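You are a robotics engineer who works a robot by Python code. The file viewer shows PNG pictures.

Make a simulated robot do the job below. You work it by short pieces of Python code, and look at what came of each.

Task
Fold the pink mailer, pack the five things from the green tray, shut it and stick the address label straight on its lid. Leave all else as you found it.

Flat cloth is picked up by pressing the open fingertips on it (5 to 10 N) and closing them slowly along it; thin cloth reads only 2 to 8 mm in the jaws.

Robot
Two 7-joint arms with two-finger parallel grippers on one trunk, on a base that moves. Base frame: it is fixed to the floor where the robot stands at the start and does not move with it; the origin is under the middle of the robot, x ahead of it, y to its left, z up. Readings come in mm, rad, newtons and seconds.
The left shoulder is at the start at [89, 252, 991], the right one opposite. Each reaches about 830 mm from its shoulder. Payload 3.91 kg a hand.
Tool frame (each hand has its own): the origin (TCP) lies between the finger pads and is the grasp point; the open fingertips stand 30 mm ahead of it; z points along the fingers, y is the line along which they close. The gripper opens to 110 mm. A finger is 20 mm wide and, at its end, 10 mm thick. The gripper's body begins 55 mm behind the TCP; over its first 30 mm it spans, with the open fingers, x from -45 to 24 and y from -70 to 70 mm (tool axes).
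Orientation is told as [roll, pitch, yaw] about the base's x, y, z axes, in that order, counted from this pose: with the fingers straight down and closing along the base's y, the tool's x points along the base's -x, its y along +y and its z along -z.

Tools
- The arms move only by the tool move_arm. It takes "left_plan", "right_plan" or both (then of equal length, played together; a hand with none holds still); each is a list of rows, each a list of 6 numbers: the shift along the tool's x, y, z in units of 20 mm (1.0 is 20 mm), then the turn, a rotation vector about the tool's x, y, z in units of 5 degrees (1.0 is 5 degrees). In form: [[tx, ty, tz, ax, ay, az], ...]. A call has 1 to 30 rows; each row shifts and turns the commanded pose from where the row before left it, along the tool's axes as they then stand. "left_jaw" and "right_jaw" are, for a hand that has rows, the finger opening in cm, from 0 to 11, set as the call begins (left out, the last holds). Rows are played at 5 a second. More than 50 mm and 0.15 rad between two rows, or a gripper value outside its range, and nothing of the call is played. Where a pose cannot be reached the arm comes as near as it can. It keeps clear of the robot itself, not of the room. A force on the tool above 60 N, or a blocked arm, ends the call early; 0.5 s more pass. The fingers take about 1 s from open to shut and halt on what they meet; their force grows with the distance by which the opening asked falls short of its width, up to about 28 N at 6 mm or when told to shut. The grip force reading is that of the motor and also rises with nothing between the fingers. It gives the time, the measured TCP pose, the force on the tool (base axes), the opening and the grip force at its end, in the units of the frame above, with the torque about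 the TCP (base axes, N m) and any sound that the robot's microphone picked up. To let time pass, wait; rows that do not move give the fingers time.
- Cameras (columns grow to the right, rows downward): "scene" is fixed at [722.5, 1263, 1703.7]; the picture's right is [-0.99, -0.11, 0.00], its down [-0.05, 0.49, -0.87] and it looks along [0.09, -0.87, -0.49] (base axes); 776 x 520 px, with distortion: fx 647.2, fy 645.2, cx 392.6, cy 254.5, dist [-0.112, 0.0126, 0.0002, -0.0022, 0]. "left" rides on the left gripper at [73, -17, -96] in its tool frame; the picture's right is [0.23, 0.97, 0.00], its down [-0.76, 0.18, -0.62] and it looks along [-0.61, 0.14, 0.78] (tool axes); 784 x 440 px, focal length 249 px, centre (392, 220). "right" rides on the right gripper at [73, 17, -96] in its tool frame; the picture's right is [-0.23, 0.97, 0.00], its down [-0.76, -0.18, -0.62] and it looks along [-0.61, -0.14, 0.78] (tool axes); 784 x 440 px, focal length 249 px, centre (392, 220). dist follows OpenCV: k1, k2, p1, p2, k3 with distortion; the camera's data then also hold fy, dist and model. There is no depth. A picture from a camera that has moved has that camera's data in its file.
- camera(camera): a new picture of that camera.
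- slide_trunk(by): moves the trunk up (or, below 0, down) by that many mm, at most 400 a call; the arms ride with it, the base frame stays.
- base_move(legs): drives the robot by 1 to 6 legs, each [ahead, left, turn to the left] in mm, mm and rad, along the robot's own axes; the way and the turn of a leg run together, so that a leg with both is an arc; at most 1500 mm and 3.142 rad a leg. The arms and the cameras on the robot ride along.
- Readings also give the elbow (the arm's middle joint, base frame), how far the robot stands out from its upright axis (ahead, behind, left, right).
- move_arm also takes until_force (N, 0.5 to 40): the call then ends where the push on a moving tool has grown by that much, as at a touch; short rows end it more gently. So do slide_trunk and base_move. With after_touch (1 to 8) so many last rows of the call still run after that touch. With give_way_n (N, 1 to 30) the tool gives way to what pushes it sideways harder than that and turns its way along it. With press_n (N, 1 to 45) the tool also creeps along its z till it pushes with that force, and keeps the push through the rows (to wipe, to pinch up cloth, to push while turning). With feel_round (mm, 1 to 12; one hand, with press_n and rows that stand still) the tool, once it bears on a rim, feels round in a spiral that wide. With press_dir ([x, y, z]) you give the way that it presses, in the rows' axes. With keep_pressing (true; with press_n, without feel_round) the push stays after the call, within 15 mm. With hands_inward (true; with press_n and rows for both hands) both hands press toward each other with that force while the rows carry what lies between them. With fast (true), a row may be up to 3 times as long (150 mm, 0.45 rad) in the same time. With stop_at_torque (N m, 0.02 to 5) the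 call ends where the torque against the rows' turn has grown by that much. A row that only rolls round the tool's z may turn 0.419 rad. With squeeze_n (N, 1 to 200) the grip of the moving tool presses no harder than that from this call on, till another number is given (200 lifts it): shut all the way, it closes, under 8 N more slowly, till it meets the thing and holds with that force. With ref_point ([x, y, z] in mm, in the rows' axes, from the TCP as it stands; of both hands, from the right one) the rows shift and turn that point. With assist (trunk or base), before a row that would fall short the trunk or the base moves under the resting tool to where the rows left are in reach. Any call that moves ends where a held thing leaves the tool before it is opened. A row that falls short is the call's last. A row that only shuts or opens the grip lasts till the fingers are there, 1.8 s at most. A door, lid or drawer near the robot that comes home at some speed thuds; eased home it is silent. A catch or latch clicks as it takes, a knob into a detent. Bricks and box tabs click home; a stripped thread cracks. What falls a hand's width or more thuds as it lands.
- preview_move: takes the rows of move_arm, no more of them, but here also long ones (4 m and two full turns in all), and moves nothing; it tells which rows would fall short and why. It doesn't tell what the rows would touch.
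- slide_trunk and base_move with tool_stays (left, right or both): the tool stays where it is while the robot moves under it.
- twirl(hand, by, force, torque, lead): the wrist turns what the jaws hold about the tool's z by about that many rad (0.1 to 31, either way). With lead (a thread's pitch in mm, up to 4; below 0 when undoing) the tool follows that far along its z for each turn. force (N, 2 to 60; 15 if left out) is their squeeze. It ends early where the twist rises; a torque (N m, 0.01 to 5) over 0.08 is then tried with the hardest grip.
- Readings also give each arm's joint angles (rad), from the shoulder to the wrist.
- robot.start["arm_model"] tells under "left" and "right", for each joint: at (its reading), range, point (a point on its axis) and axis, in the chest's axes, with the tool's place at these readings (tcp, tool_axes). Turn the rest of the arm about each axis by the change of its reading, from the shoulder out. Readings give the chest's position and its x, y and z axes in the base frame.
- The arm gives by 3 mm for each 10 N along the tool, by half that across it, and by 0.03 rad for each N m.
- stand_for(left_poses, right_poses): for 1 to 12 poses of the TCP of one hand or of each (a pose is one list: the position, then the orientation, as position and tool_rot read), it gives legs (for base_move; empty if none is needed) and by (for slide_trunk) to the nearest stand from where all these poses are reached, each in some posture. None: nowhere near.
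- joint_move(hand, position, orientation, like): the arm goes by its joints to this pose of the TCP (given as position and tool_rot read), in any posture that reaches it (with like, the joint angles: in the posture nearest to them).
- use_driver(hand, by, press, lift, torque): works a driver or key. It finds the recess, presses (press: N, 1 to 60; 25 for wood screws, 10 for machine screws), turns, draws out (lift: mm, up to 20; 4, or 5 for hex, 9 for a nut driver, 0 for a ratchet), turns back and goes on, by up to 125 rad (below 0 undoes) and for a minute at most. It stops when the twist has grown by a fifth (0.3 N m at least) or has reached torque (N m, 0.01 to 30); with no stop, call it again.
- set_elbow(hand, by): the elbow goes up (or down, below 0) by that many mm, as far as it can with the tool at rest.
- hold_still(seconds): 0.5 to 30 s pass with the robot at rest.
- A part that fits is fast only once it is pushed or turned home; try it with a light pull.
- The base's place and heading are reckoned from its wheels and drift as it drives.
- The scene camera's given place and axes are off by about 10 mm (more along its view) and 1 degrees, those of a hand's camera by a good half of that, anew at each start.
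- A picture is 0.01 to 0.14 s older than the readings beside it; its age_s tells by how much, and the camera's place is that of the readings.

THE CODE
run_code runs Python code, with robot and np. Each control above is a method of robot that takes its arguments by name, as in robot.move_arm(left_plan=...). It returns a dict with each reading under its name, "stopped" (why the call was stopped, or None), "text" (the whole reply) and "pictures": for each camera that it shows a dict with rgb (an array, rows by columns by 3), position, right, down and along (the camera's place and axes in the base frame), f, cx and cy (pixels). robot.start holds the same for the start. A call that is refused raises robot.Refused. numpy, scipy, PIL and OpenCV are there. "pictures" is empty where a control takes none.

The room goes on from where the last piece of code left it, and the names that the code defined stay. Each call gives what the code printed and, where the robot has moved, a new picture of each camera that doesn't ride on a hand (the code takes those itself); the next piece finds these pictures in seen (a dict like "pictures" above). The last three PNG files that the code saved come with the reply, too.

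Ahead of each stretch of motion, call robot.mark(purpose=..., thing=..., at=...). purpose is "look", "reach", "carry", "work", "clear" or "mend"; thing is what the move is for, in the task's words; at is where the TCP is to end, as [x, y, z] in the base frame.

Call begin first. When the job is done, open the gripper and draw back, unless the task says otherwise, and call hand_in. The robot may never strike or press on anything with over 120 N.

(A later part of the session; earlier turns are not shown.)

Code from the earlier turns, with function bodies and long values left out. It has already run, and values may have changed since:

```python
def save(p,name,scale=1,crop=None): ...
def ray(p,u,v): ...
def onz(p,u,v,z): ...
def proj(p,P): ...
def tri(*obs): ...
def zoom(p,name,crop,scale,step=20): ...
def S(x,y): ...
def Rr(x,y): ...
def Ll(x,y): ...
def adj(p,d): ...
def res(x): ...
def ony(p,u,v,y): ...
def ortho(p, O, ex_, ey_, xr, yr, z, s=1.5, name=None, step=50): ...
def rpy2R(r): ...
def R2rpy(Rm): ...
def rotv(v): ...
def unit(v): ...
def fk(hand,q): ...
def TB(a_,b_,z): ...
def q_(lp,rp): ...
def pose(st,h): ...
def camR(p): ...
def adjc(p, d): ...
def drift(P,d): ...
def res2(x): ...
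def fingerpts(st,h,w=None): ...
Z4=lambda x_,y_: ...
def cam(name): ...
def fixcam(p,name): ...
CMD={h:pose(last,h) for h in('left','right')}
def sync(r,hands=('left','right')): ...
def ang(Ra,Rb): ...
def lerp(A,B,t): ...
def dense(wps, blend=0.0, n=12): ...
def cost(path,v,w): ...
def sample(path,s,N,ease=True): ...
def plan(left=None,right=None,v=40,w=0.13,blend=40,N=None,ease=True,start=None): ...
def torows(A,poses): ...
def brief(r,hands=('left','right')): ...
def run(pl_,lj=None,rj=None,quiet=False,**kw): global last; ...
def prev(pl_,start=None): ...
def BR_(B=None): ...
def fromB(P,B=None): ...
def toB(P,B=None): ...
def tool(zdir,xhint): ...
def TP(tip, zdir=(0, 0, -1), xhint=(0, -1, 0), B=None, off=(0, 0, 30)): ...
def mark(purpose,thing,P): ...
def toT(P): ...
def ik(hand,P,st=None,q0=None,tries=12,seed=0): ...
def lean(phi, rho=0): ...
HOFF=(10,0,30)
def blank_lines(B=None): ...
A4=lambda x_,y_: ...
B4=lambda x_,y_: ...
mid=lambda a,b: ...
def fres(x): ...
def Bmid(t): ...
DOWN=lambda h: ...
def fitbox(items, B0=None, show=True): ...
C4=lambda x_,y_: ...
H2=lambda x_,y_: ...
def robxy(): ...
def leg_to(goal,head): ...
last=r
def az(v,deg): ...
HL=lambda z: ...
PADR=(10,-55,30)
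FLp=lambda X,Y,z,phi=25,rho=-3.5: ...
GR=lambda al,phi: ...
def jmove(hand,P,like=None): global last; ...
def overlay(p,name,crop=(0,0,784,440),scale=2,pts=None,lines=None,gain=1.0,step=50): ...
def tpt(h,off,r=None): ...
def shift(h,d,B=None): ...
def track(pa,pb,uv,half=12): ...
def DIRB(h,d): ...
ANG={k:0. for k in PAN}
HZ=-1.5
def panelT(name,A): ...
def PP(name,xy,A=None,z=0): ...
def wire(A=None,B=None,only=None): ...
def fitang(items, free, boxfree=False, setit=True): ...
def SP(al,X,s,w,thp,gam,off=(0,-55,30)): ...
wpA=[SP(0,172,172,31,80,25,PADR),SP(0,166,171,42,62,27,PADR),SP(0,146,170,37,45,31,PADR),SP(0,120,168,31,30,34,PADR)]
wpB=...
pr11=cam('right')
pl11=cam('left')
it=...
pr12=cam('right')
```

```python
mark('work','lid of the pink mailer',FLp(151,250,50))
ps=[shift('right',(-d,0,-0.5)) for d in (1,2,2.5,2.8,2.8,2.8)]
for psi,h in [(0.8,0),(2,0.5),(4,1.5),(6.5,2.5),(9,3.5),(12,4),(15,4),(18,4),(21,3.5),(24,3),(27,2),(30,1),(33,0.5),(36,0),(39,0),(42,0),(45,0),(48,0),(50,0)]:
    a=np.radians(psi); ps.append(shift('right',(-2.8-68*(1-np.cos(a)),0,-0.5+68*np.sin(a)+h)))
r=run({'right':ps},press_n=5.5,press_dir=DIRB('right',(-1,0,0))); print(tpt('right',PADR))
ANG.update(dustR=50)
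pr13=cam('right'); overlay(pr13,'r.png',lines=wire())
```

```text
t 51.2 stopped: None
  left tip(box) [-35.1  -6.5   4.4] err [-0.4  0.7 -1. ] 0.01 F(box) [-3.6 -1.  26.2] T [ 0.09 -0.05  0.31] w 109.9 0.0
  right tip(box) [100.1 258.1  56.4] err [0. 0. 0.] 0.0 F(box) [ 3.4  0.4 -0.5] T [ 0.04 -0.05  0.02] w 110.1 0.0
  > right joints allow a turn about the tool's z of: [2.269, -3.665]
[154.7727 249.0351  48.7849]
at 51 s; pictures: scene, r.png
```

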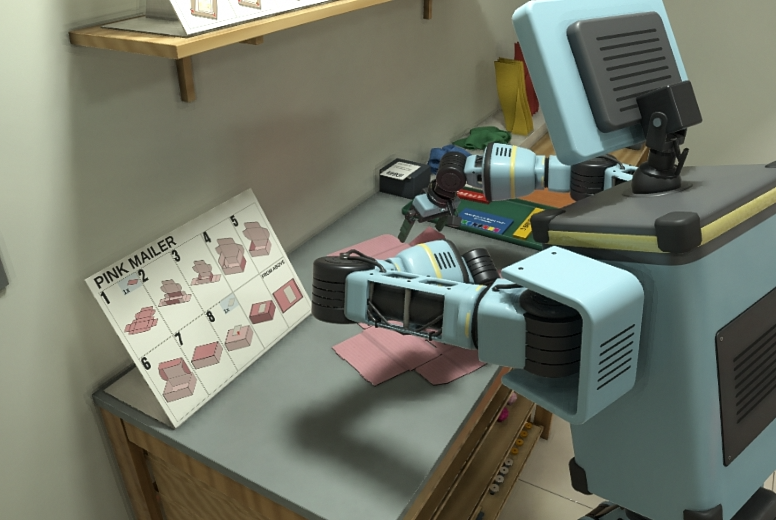

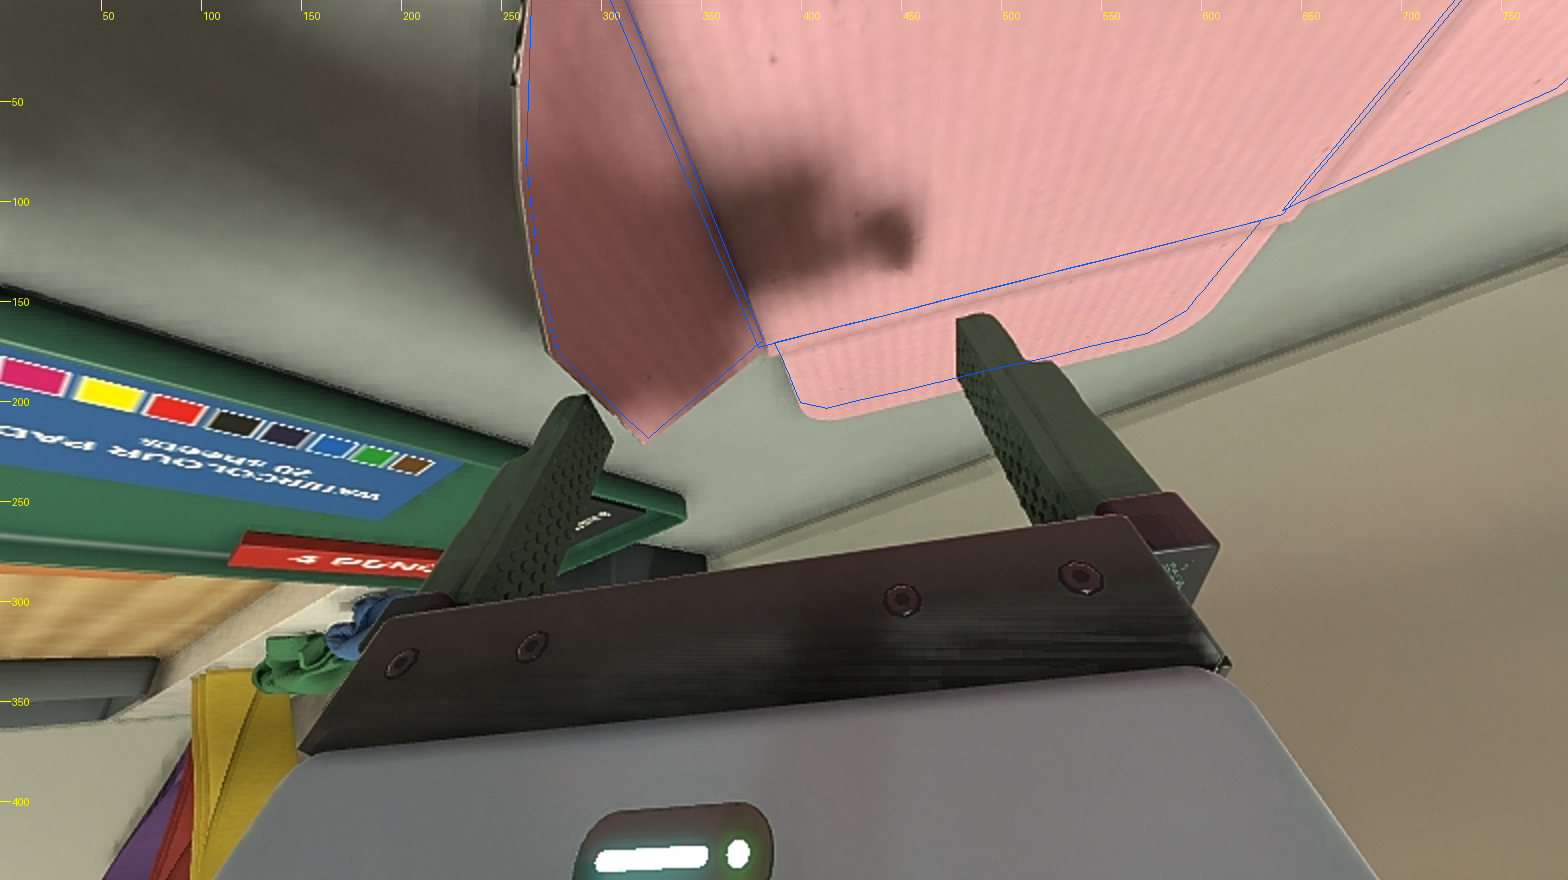

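```python
it=[(pr13,'dustR',(177.5,226),H2(550,350)),(pr13,'dustR',(177.5,281),H2(646,441)),(pr13,'lid',(103,311),H2(782,354)),(pr13,'lid',(-103,311),H2(1279,224))]
fitang(it,['dustR','back'])
overlay(pr13,'r.png',(255,160,345,240),12,gain=1.5,step=10)
```

```text
{'dustR': 48.0, 'back': 0.8} res [-0.   2.2 -1.6  0.5 -3.  -2.7 -6.3  0.8]
at 51 s; pictures: r.png
```

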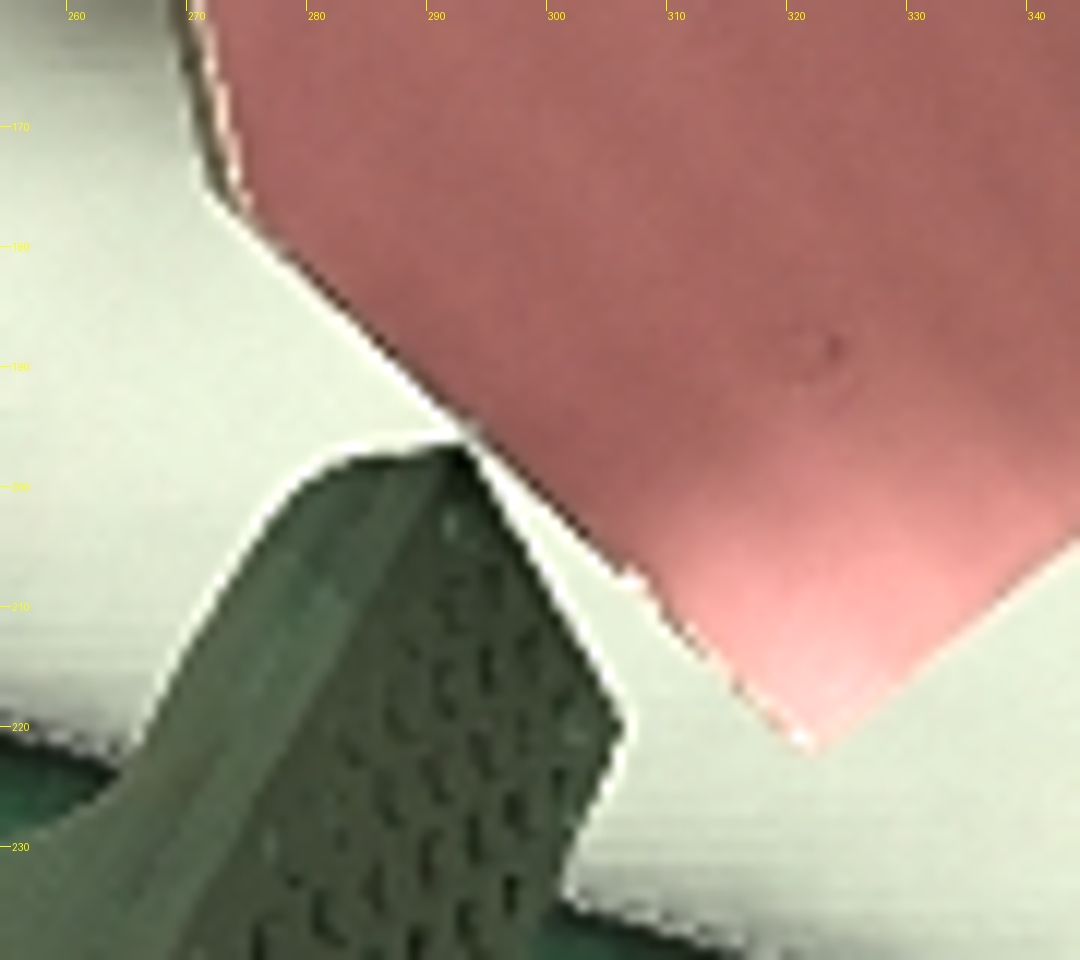

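```python
wp=[SP(0,166,169,39,87,25,PADR),SP(0,175,169,27,85,25,PADR),SP(0,187,169,20,70,27,PADR),SP(0,188,169,10.5,50,30,PADR)]
r=run(plan(right=wp,v=12,w=0.12,blend=8)); print(tpt('right',PADR))
ANG.update(dustR=20,back=0)
pr14=cam('right'); overlay(pr14,'r.png',lines=wire())
```

```text
t 53.5 stopped: None
  left tip(box) [-35.   -6.5   4.4] err [-0.4  0.7 -1. ] 0.009 F(box) [-1.8 -2.2 26.1] T [0.13 0.04 0.37] w 109.9 0.1
  right tip(box) [149.5 256.6  49.7] err [ 0.4 -1.4  1.5] 0.004 F(box) [-0.5  1.1 -0.3] T [-0.04 -0.01  0.  ] w 110.1 0.0
  > right joints allow a turn about the tool's z of: [2.618, -3.491]
[188.4103 248.0295  10.4964]
at 53 s; pictures: scene, r.png
```

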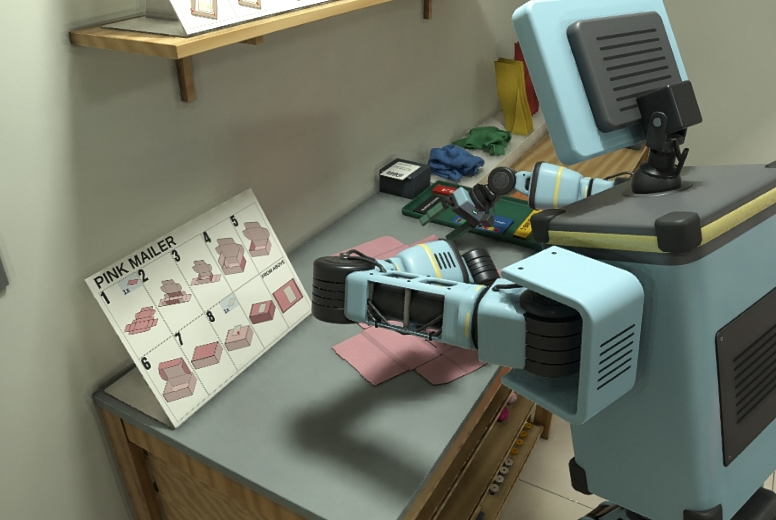

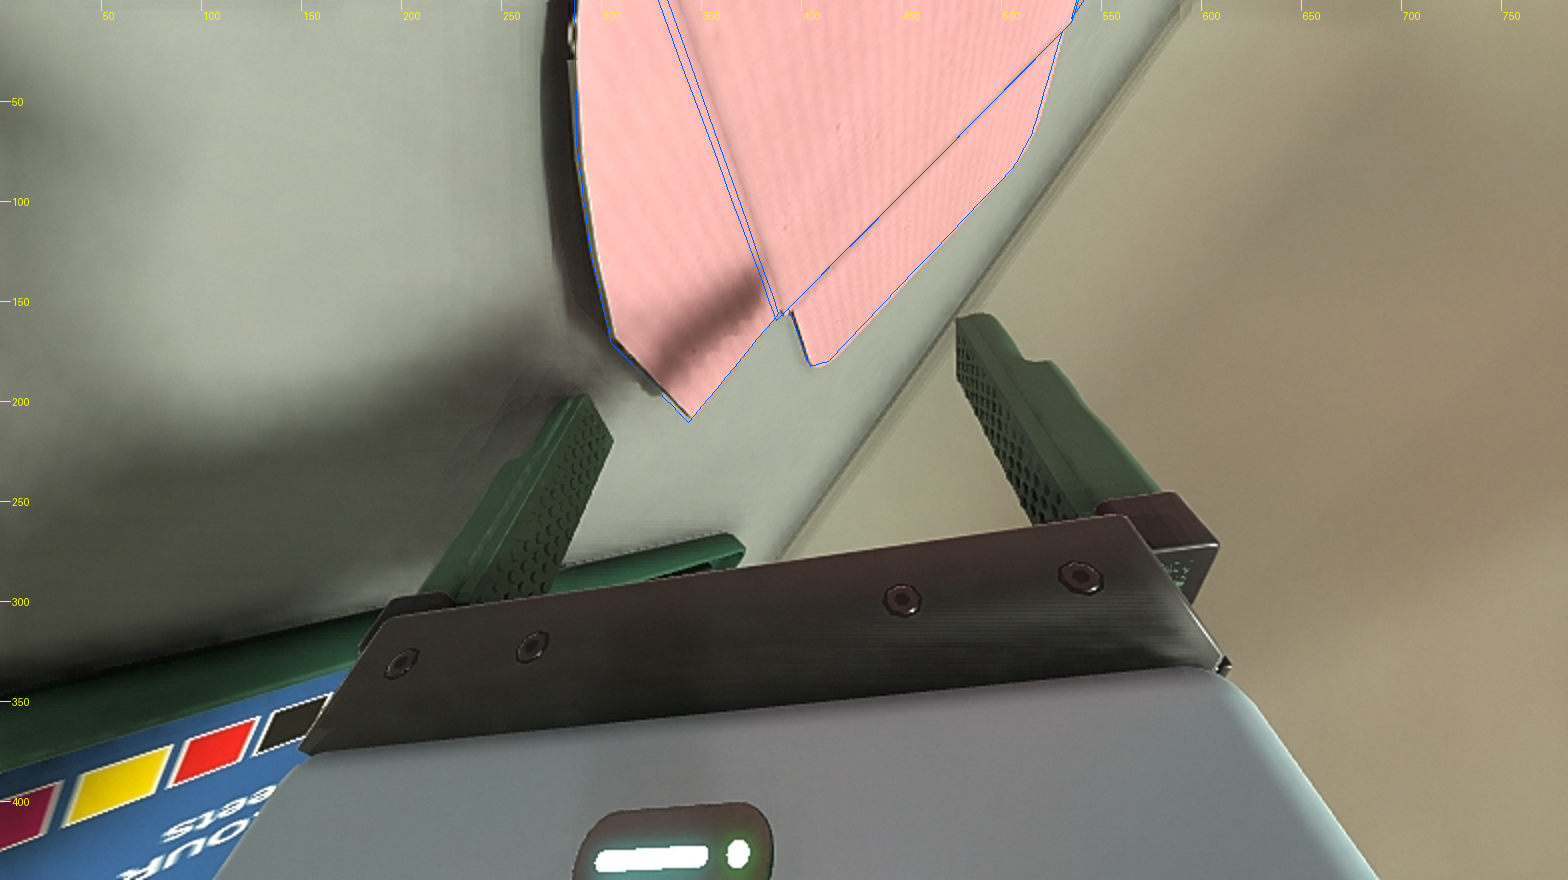

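```python
it=[(pr14,'dustR',(177.5,226),H2(614,337)),(pr14,'dustR',(177.5,281),H2(692,416))]
fitang(it,['dustR'])
def rollabout(h,off,axisB,deg):
    p,Rm=CMD[h]; q=p+Rm@np.array(off,float); Rn=rotv(BR_()@unit(axisB)*np.radians(deg))@Rm; return (q-Rn@np.array(off,float),Rn)
wpL=[rollabout('left',HOFF,az((1,0,0),-20),d) for d in (4,8,12,15)]
wpA=[SP(0,172,169,10.5,34,33,PADR),SP(0,155,169,11,30,34,PADR),SP(0,140,169,16,29,34,PADR),SP(0,122,168,29,27,34,PADR)]
wpB=[SP(16,104,170,-2,22,32),SP(30,99,165,-2,18,25),SP(50,98,150,-2,15,10),SP(70,98,130,-2,13,-5),SP(90,98,112,-2,13,-15),SP(108,98,104,-2,13,-22),SP(124,98,102,-2,13,-28)]
prev({'left':wpL}); prev(plan(right=wpA+wpB,v=14,w=0.1,blend=8))
for P in wpB[-2:]: print(toB(P[0]).round(0),toB(P[0]+P[1]@np.array([73,17,-96])).round(0),toB(P[0]+P[1]@np.array([0,65,30])).round(0),toB(P[0]+P[1]@np.array([24,80,-55])).round(0))
mark('work','pink mailer',wpL[-1])
r=run({'left':wpL},press_n=20,press_dir=DIRB('left',az((0,np.sin(0.13),-np.cos(0.13)),-20)*np.array([-1,-1,1])),keep_pressing=True)
mark('work','back wall of the pink mailer',wpB[-1])
r=run(plan(right=wpA+wpB[:2],v=10,w=0.1,blend=8)); print(tpt('right',(0,-55,30)))
pr15=cam('right'); pl15=cam('left'); ANG.update(back=25,lid=10,dustR=25); overlay(pr15,'r.png',lines=wire()); overlay(pl15,'l.png',lines=wire())
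```

```text
{'dustR': 20.7} res [-0.1  3.5 -0.7  3.7]
4 rows: every row is in reach
31 rows: every row is in reach
[113. -10.  90.] [222. -41.  47.] [ 71. -61.  62.] [153. -97.  60.]
[111. -32.  63.] [224. -57.  22.] [ 71. -72.  19.] [ 152. -110.   15.]
t 54.8 stopped: None
  left tip(box) [-32.7  -8.6   8. ] err [0. 0. 0.] 0.0 F(box) [-0.4  0.2 15.7] T [0.27 0.01 0.04] w 109.9 0.0
  right tip(box) [149.2 258.5  49.8] err [0.2 0.5 1.7] 0.006 F(box) [-0.3 -0.2 -0.2] T [ 0.02 -0.03 -0.01] w 110.1 0.0
  > left joints allow a turn about the tool's z of: [2.269, -4.712]
t 58.4 stopped: None
  left tip(box) [-33.3  -8.3   7.3] err [-0.8  0.3 -0.7] 0.006 F(box) [ 0.6  0.3 18.1] T [ 0.3  -0.01  0.  ] w 109.9 0.0
  right tip(box) [ 82.9 199.4 125.3] err [0.8 1.  0.8] 0.004 F(box) [ 2.3  1.8 -0.6] T [ 0.06 -0.15 -0.05] w 110.1 0.1
  > right joints allow a turn about the tool's z of: [3.665, -2.793]
[100.0073 225.4139  80.0121]
at 58 s; pictures: scene, r.png, l.png
```

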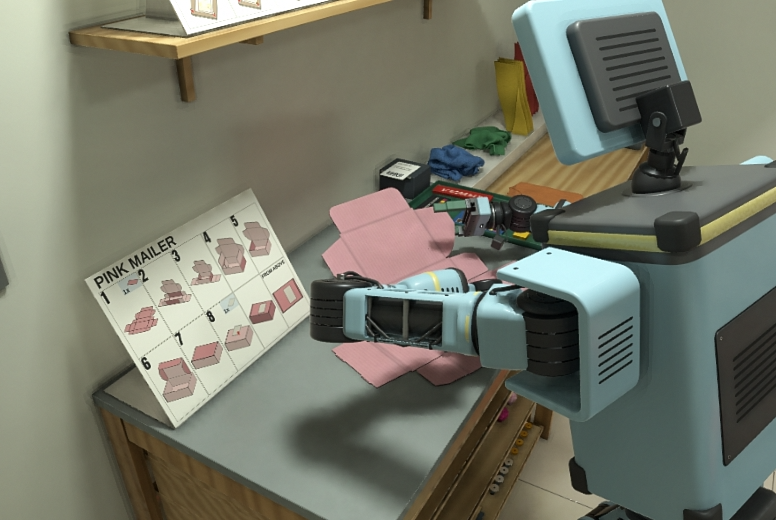

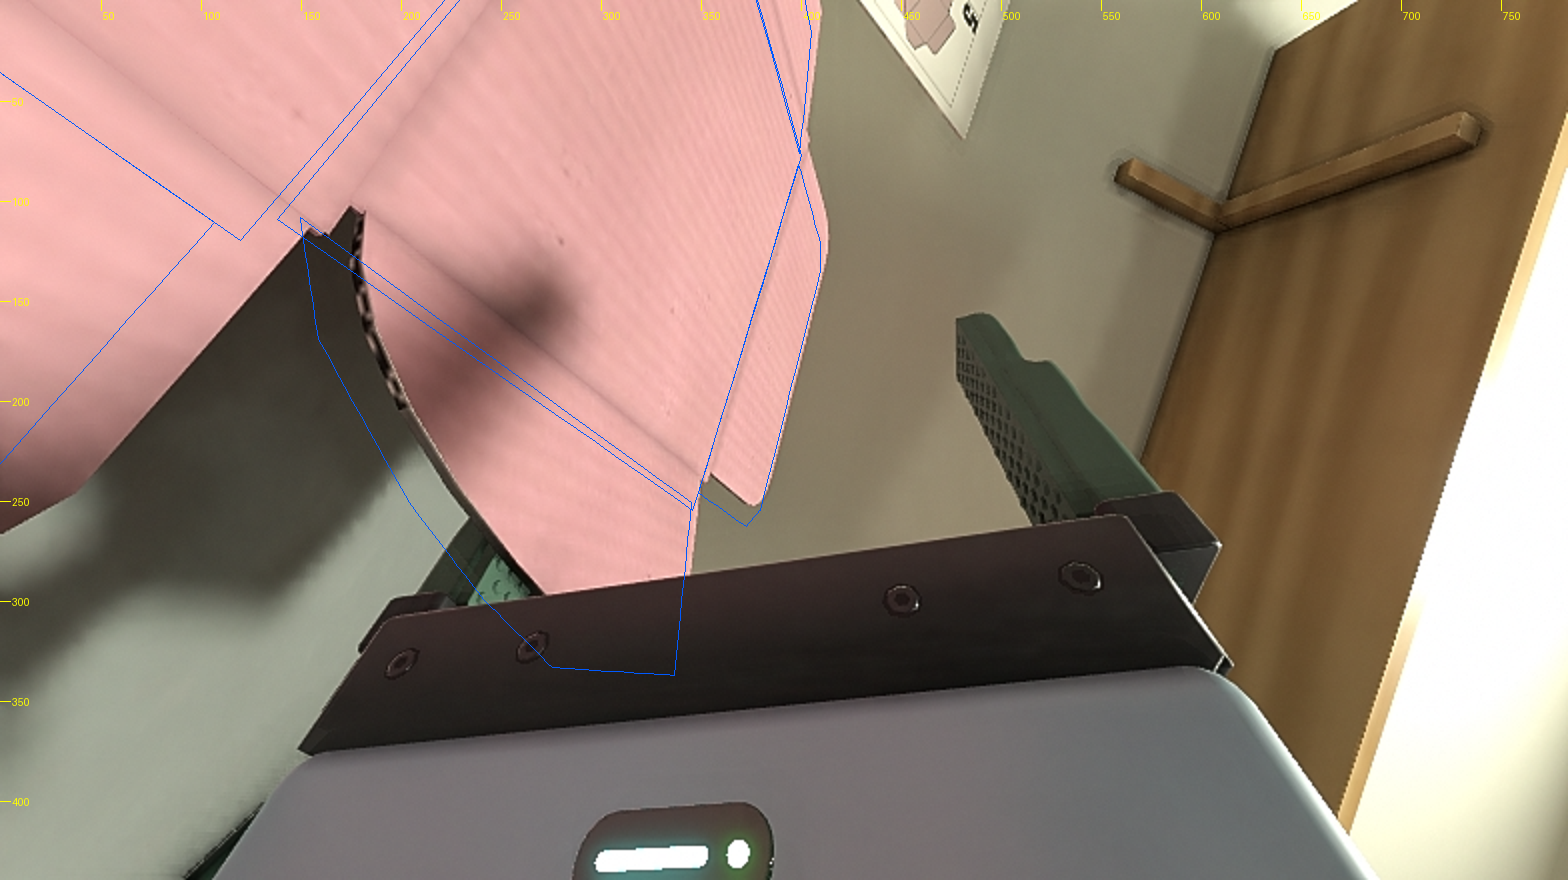

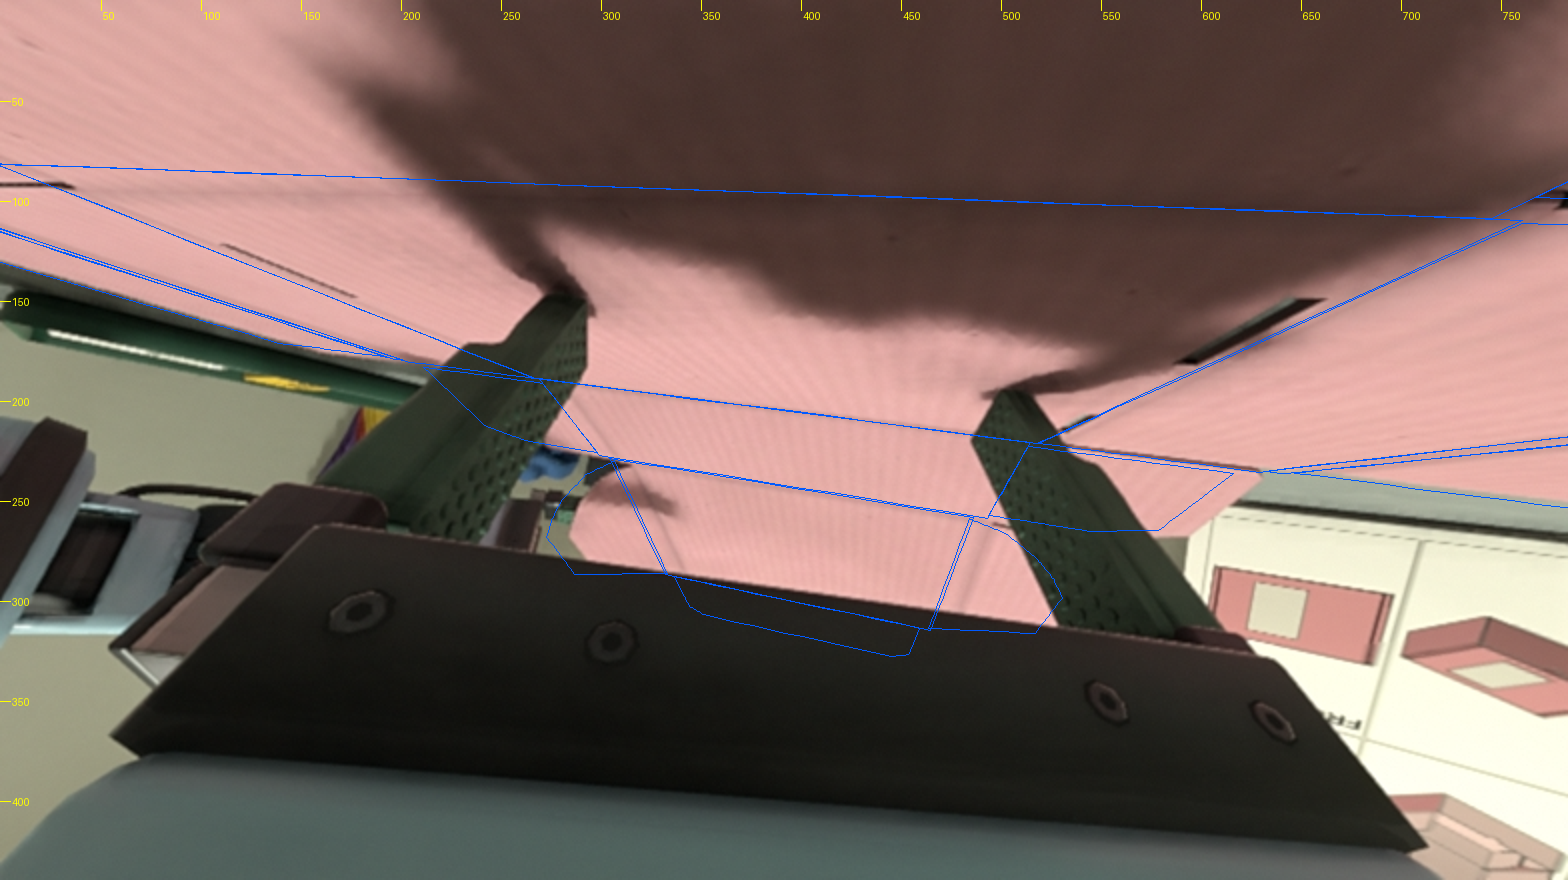

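```python
it=[(pr15,'lid',(103,311),H2(711,472)),(pr15,'lid',(109,160),H2(364,213)),(pr15,'back',(117.5,152.5),H2(310,229)),(pr15,'ebR',(166.5,152.5),H2(77,493)),(pr15,'lid',(-103,311),H2(808,150)),
(pl15,'base',(115,-58.5),H2(224,244)),(pl15,'base',(115,-26),H2(354,297)),(pl15,'base',(-115,-58.5),H2(1312,299)),(pl15,'base',(-115,-26),H2(1185,363)),(pl15,'base',(119,-81),H2(72,186)),(pl15,'ebL',(-192.5,140),H2(1228,505))]
fitang(it[:-1],['back','lid'],boxfree=True); brief(last); print(tpt('right',(0,-55,30)))
def SP2(al,X,s,w,roll,thp,gam,off=(10,-55,30)):
    a=np.radians(al); P=np.array([X,80.5+s*np.cos(a)-w*np.sin(a),HZ+s*np.sin(a)+w*np.cos(a)]); Rm=SP(roll,0,0,0,thp,gam)[1]
    return (fromB(P)-Rm@np.array(off,float),Rm)
wpB=[SP2(42,98,146,-2,42,16,16),SP2(56,96,134,-2,56,14,5),SP2(70,95,120,-2,68,13,-5),SP2(85,95,107,-2,78,13,-13),SP2(98,95,99,-2,85,13,-20),SP2(111,95,96,-2,89,13,-24),SP2(124,95,95,-2,92,13,-27)]
pl_=plan(right=wpB,v=16,w=0.1,blend=10); prev(pl_)
for P in wpB[-3:]: print(toB(P[0]).round(0),toB(P[0]+P[1]@np.array([73,17,-96])).round(0),toB(P[0]+P[1]@np.array([0,65,30])).round(0),toB(P[0]+P[1]@np.array([24,80,-55])).round(0))
print('holder',tpt('left',(0,-65,30)).round(0),tpt('left',(0,-80,-55)).round(0),tpt('left',(-45,-70,-55)).round(0),tpt('left',(0,0,-190)).round(0))
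overlay(pr15,'r.png',lines=wire()); overlay(pl15,'l.png',lines=wire())
```

```text
{'back': 27.6, 'lid': 7.4} res [ 0.1  0.4  0.1  0.6 -6.9 -6.2  3.4 -1.2 -0.1  2.1 -2.2  0.4 -0.4  1.  -1.   7.   0.4  5.5 -2.   1. ]
box moved [-5.4  4.9] 1.39
t 58.4 stopped: None
  left tip(box) [-28.3 -12.4   7.3] err [-0.8  0.3 -0.7] 0.006 F(box) [ 0.6  0.3 18.1] T [ 0.3  -0.02  0.  ] w 109.9 0.0
  right tip(box) [ 93.  192.3 125.3] err [0.9 1.  0.8] 0.004 F(box) [ 2.4  1.7 -0.6] T [ 0.06 -0.16 -0.05] w 110.1 0.1
  > right joints allow a turn about the tool's z of: [3.665, -2.793]
[110.6954 217.9386  80.0121]
16 rows: every row is in reach
[107.  11. 122.] [215. -34.  90.] [ 65. -46. 116.] [147. -80. 126.]
[105. -10. 111.] [216. -54.  84.] [ 64. -68. 100.] [ 146. -102.  113.]
[104. -30.  99.] [216. -73.  76.] [ 64. -87.  83.] [ 145. -122.   99.]
holder [ 32. -37.   7.] [ 23. -99.  66.] [ 26. -66.  99.] [ -87. -160.  160.]
at 58 s; pictures: scene, r.png, l.png
```

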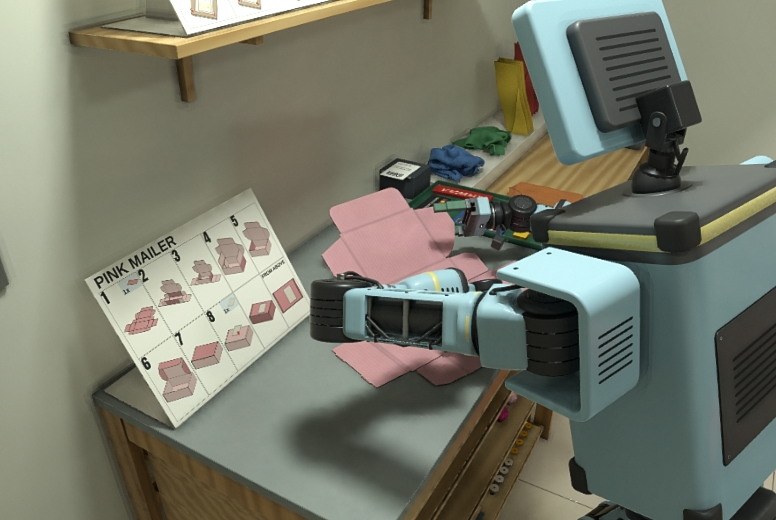

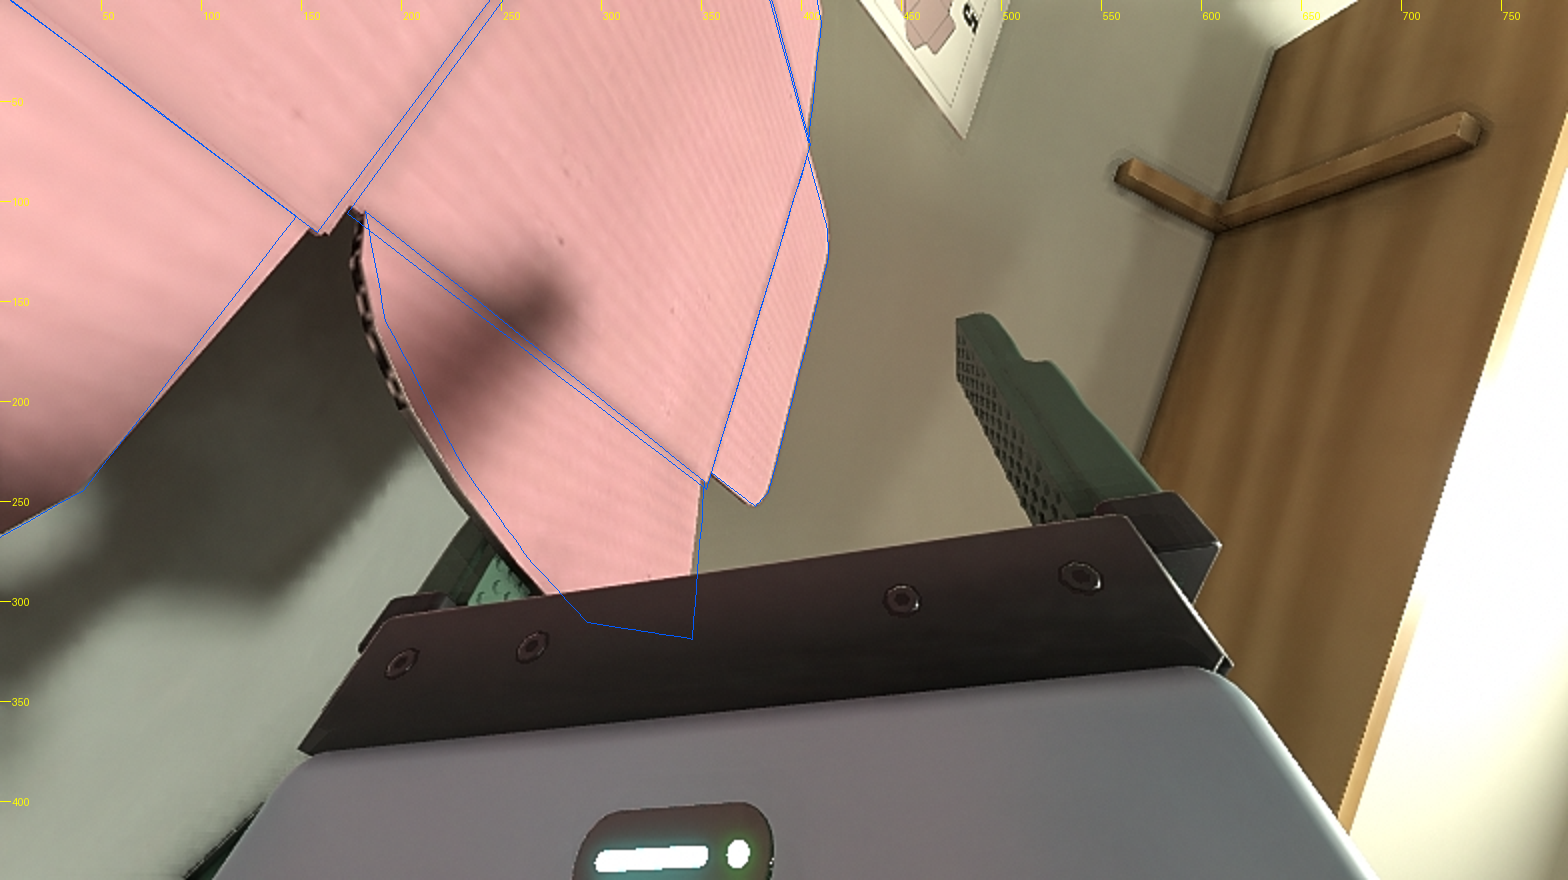

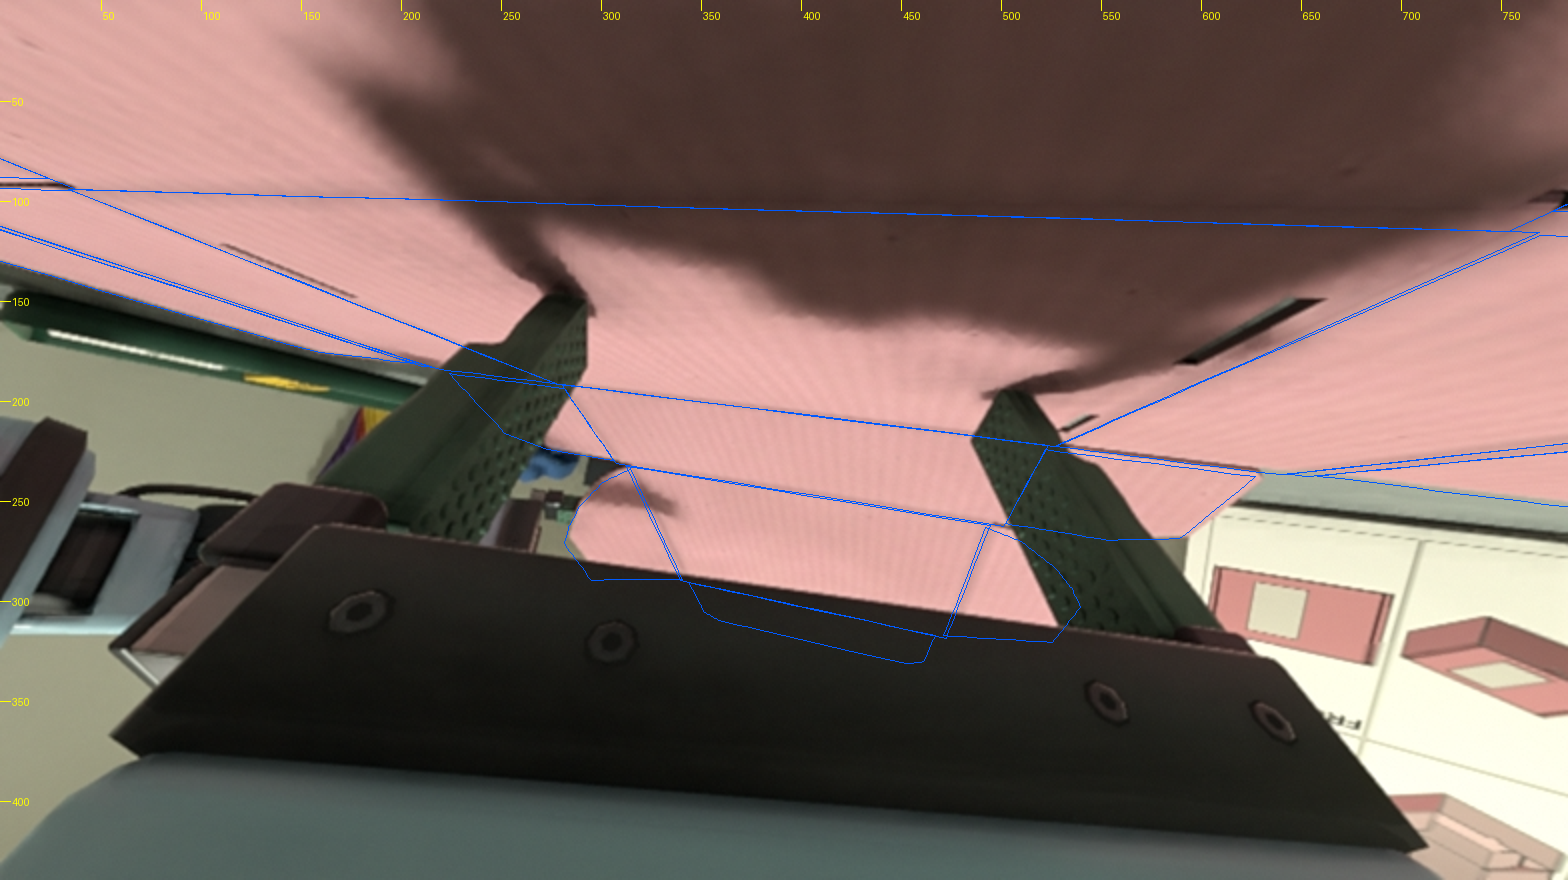

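```python
mark('work','back wall of the pink mailer',wpB[-1])
r=run(pl_); print(tpt('right',(10,-55,30)))
pr16=cam('right'); pl16=cam('left'); ANG.update(back=122,lid=5,dustR=21); overlay(pr16,'r.png',lines=wire()); overlay(pl16,'l.png',lines=wire())
```

```text
t 62.0 stopped: None
  left tip(box) [-26.9 -12.5   8.2] err [0.5 0.4 0.2] 0.008 F(box) [ 0.9 -0.3 18.6] T [ 0.28 -0.03 -0.02] w 109.9 0.0
  right tip(box) [ 82.1 -22.9  90.4] err [3.9 0.  4.5] 0.034 F(box) [9.7 3.4 6.2] T [ 0.63  0.23 -0.54] w 110.1 0.0
  > right joints allow a turn about the tool's z of: [3.665, -2.269]
[99.9945 29.6638 84.182 ]
at 62 s; pictures: scene, r.png, l.png
```

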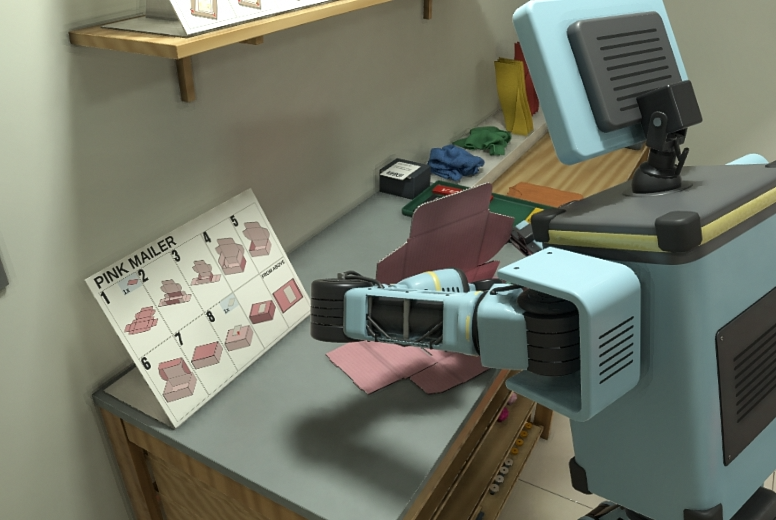

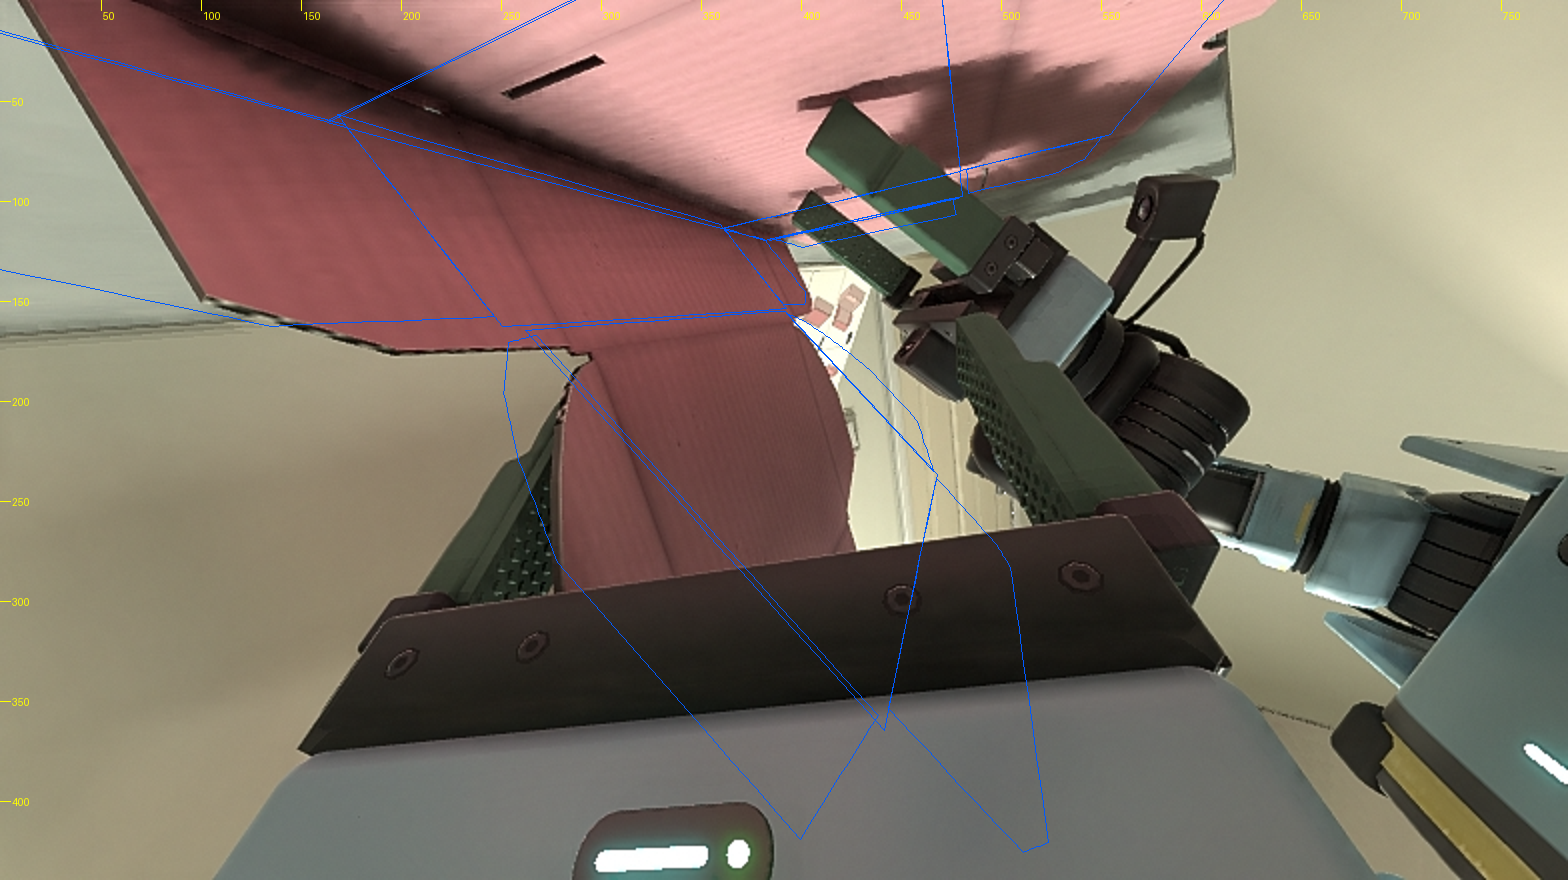

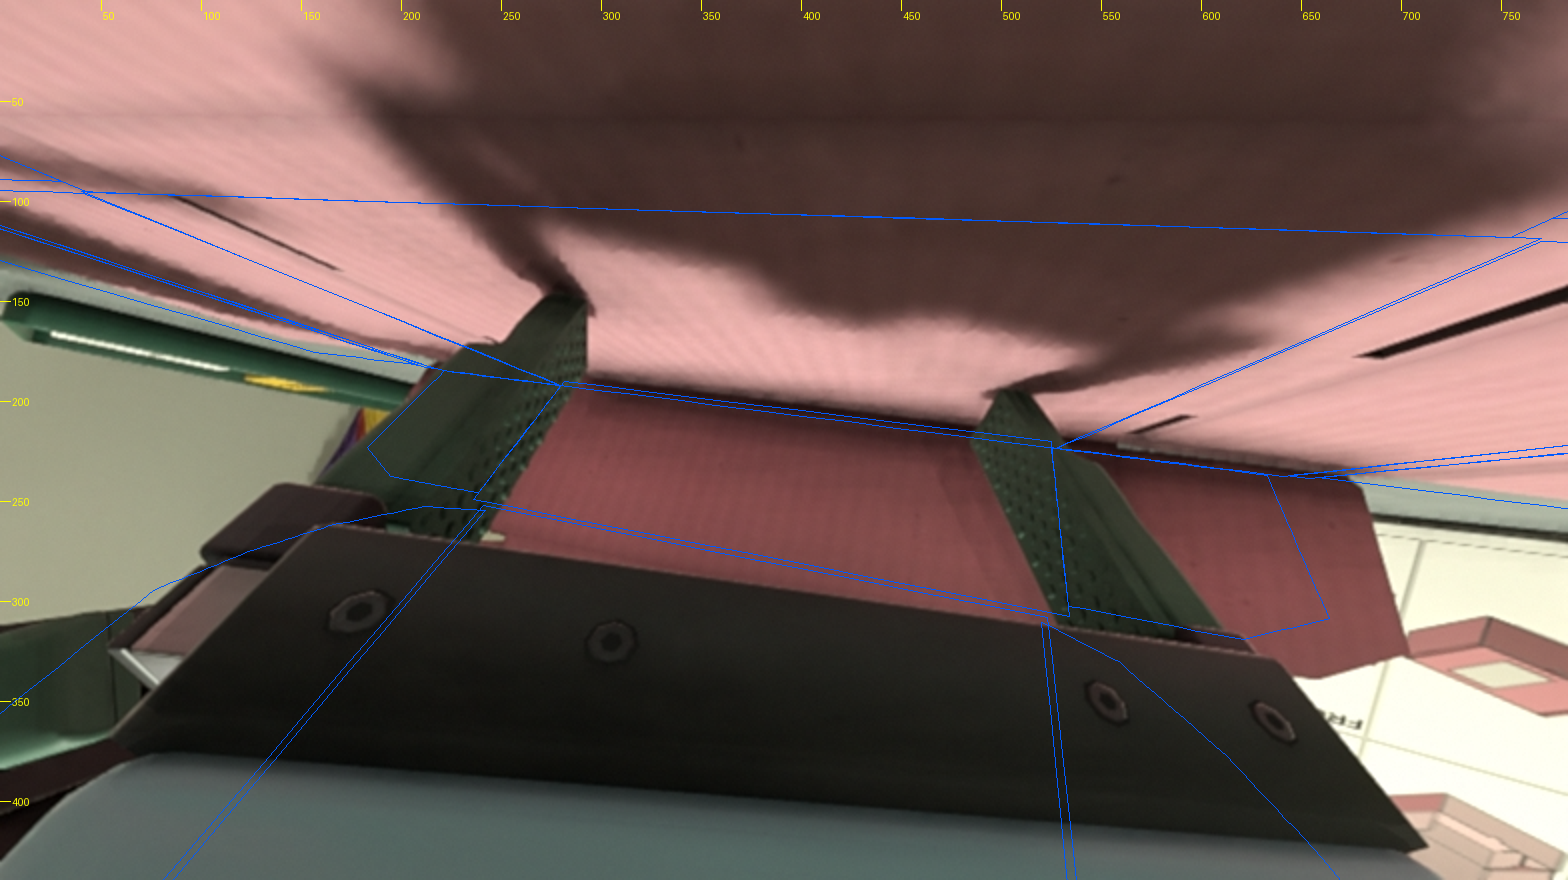

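```python
ANG.update(back=110,lid=0)
it=[(pr16,'ebR',(192.5,140),H2(203,296)),(pr16,'ebR',(166.5,152.5),H2(392,350)),(pr16,'back',(117.5,152.5),H2(568,347)),(pr16,'base',(115,58.5),H2(506,97)),(pr16,'base',(115,26),H2(601,58)),(pr16,'base',(119,81),H2(446,111)),
(pl16,'base',(115,-58.5),H2(176,198)),(pl16,'base',(115,-26),H2(339,270)),(pl16,'base',(-115,-26),H2(1368,357)),(pl16,'base',(-115,26),H2(1188,416)),(pl16,'ebL',(-192.5,140),H2(1410,655)),(pl16,'ebL',(-166.5,152.5),H2(1313,678)),(pl16,'ebL',(-192.5,84),H2(1362,487))]
fitang(it,['back'],boxfree=True)
sc16=fixcam(seen['scene'],'scene')
zoom(sc16,'s.png',(300,160,560,400),5)
overlay(pr16,'r.png',lines=wire()); overlay(pl16,'l.png',lines=wire()); brief(last); print(tpt('right',(10,-55,30)),tpt('right',(-10,-55,30)))
```

```text
{'back': 108.9} res [ 0.5  1.9  3.6  0.8 -2.7 -5.4 -0.6  3.3 -2.8  4.3 -4.3  5.3 -5.5  0.2 -3.   1.5  0.3  1.3  0.6  1.1 -0.  -0.1  0.5  0.9 -2.  -3.3]
box moved [-17.8 -18.9] -0.85
t 62.0 stopped: None
  left tip(box) [-9.2  6.3  8.2] err [0.5 0.4 0.2] 0.008 F(box) [ 0.9 -0.3 18.6] T [ 0.28 -0.02 -0.02] w 109.9 0.0
  right tip(box) [99.9 -2.5 90.4] err [3.9 0.1 4.5] 0.034 F(box) [9.6 3.5 6.2] T [ 0.63  0.24 -0.54] w 110.1 0.0
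  > right joints allow a turn about the tool's z of: [3.665, -2.269]
[117.0523  50.3323  84.182 ] [108.4837  51.4534 102.2187]
at 62 s; pictures: s.png, r.png, l.png
```

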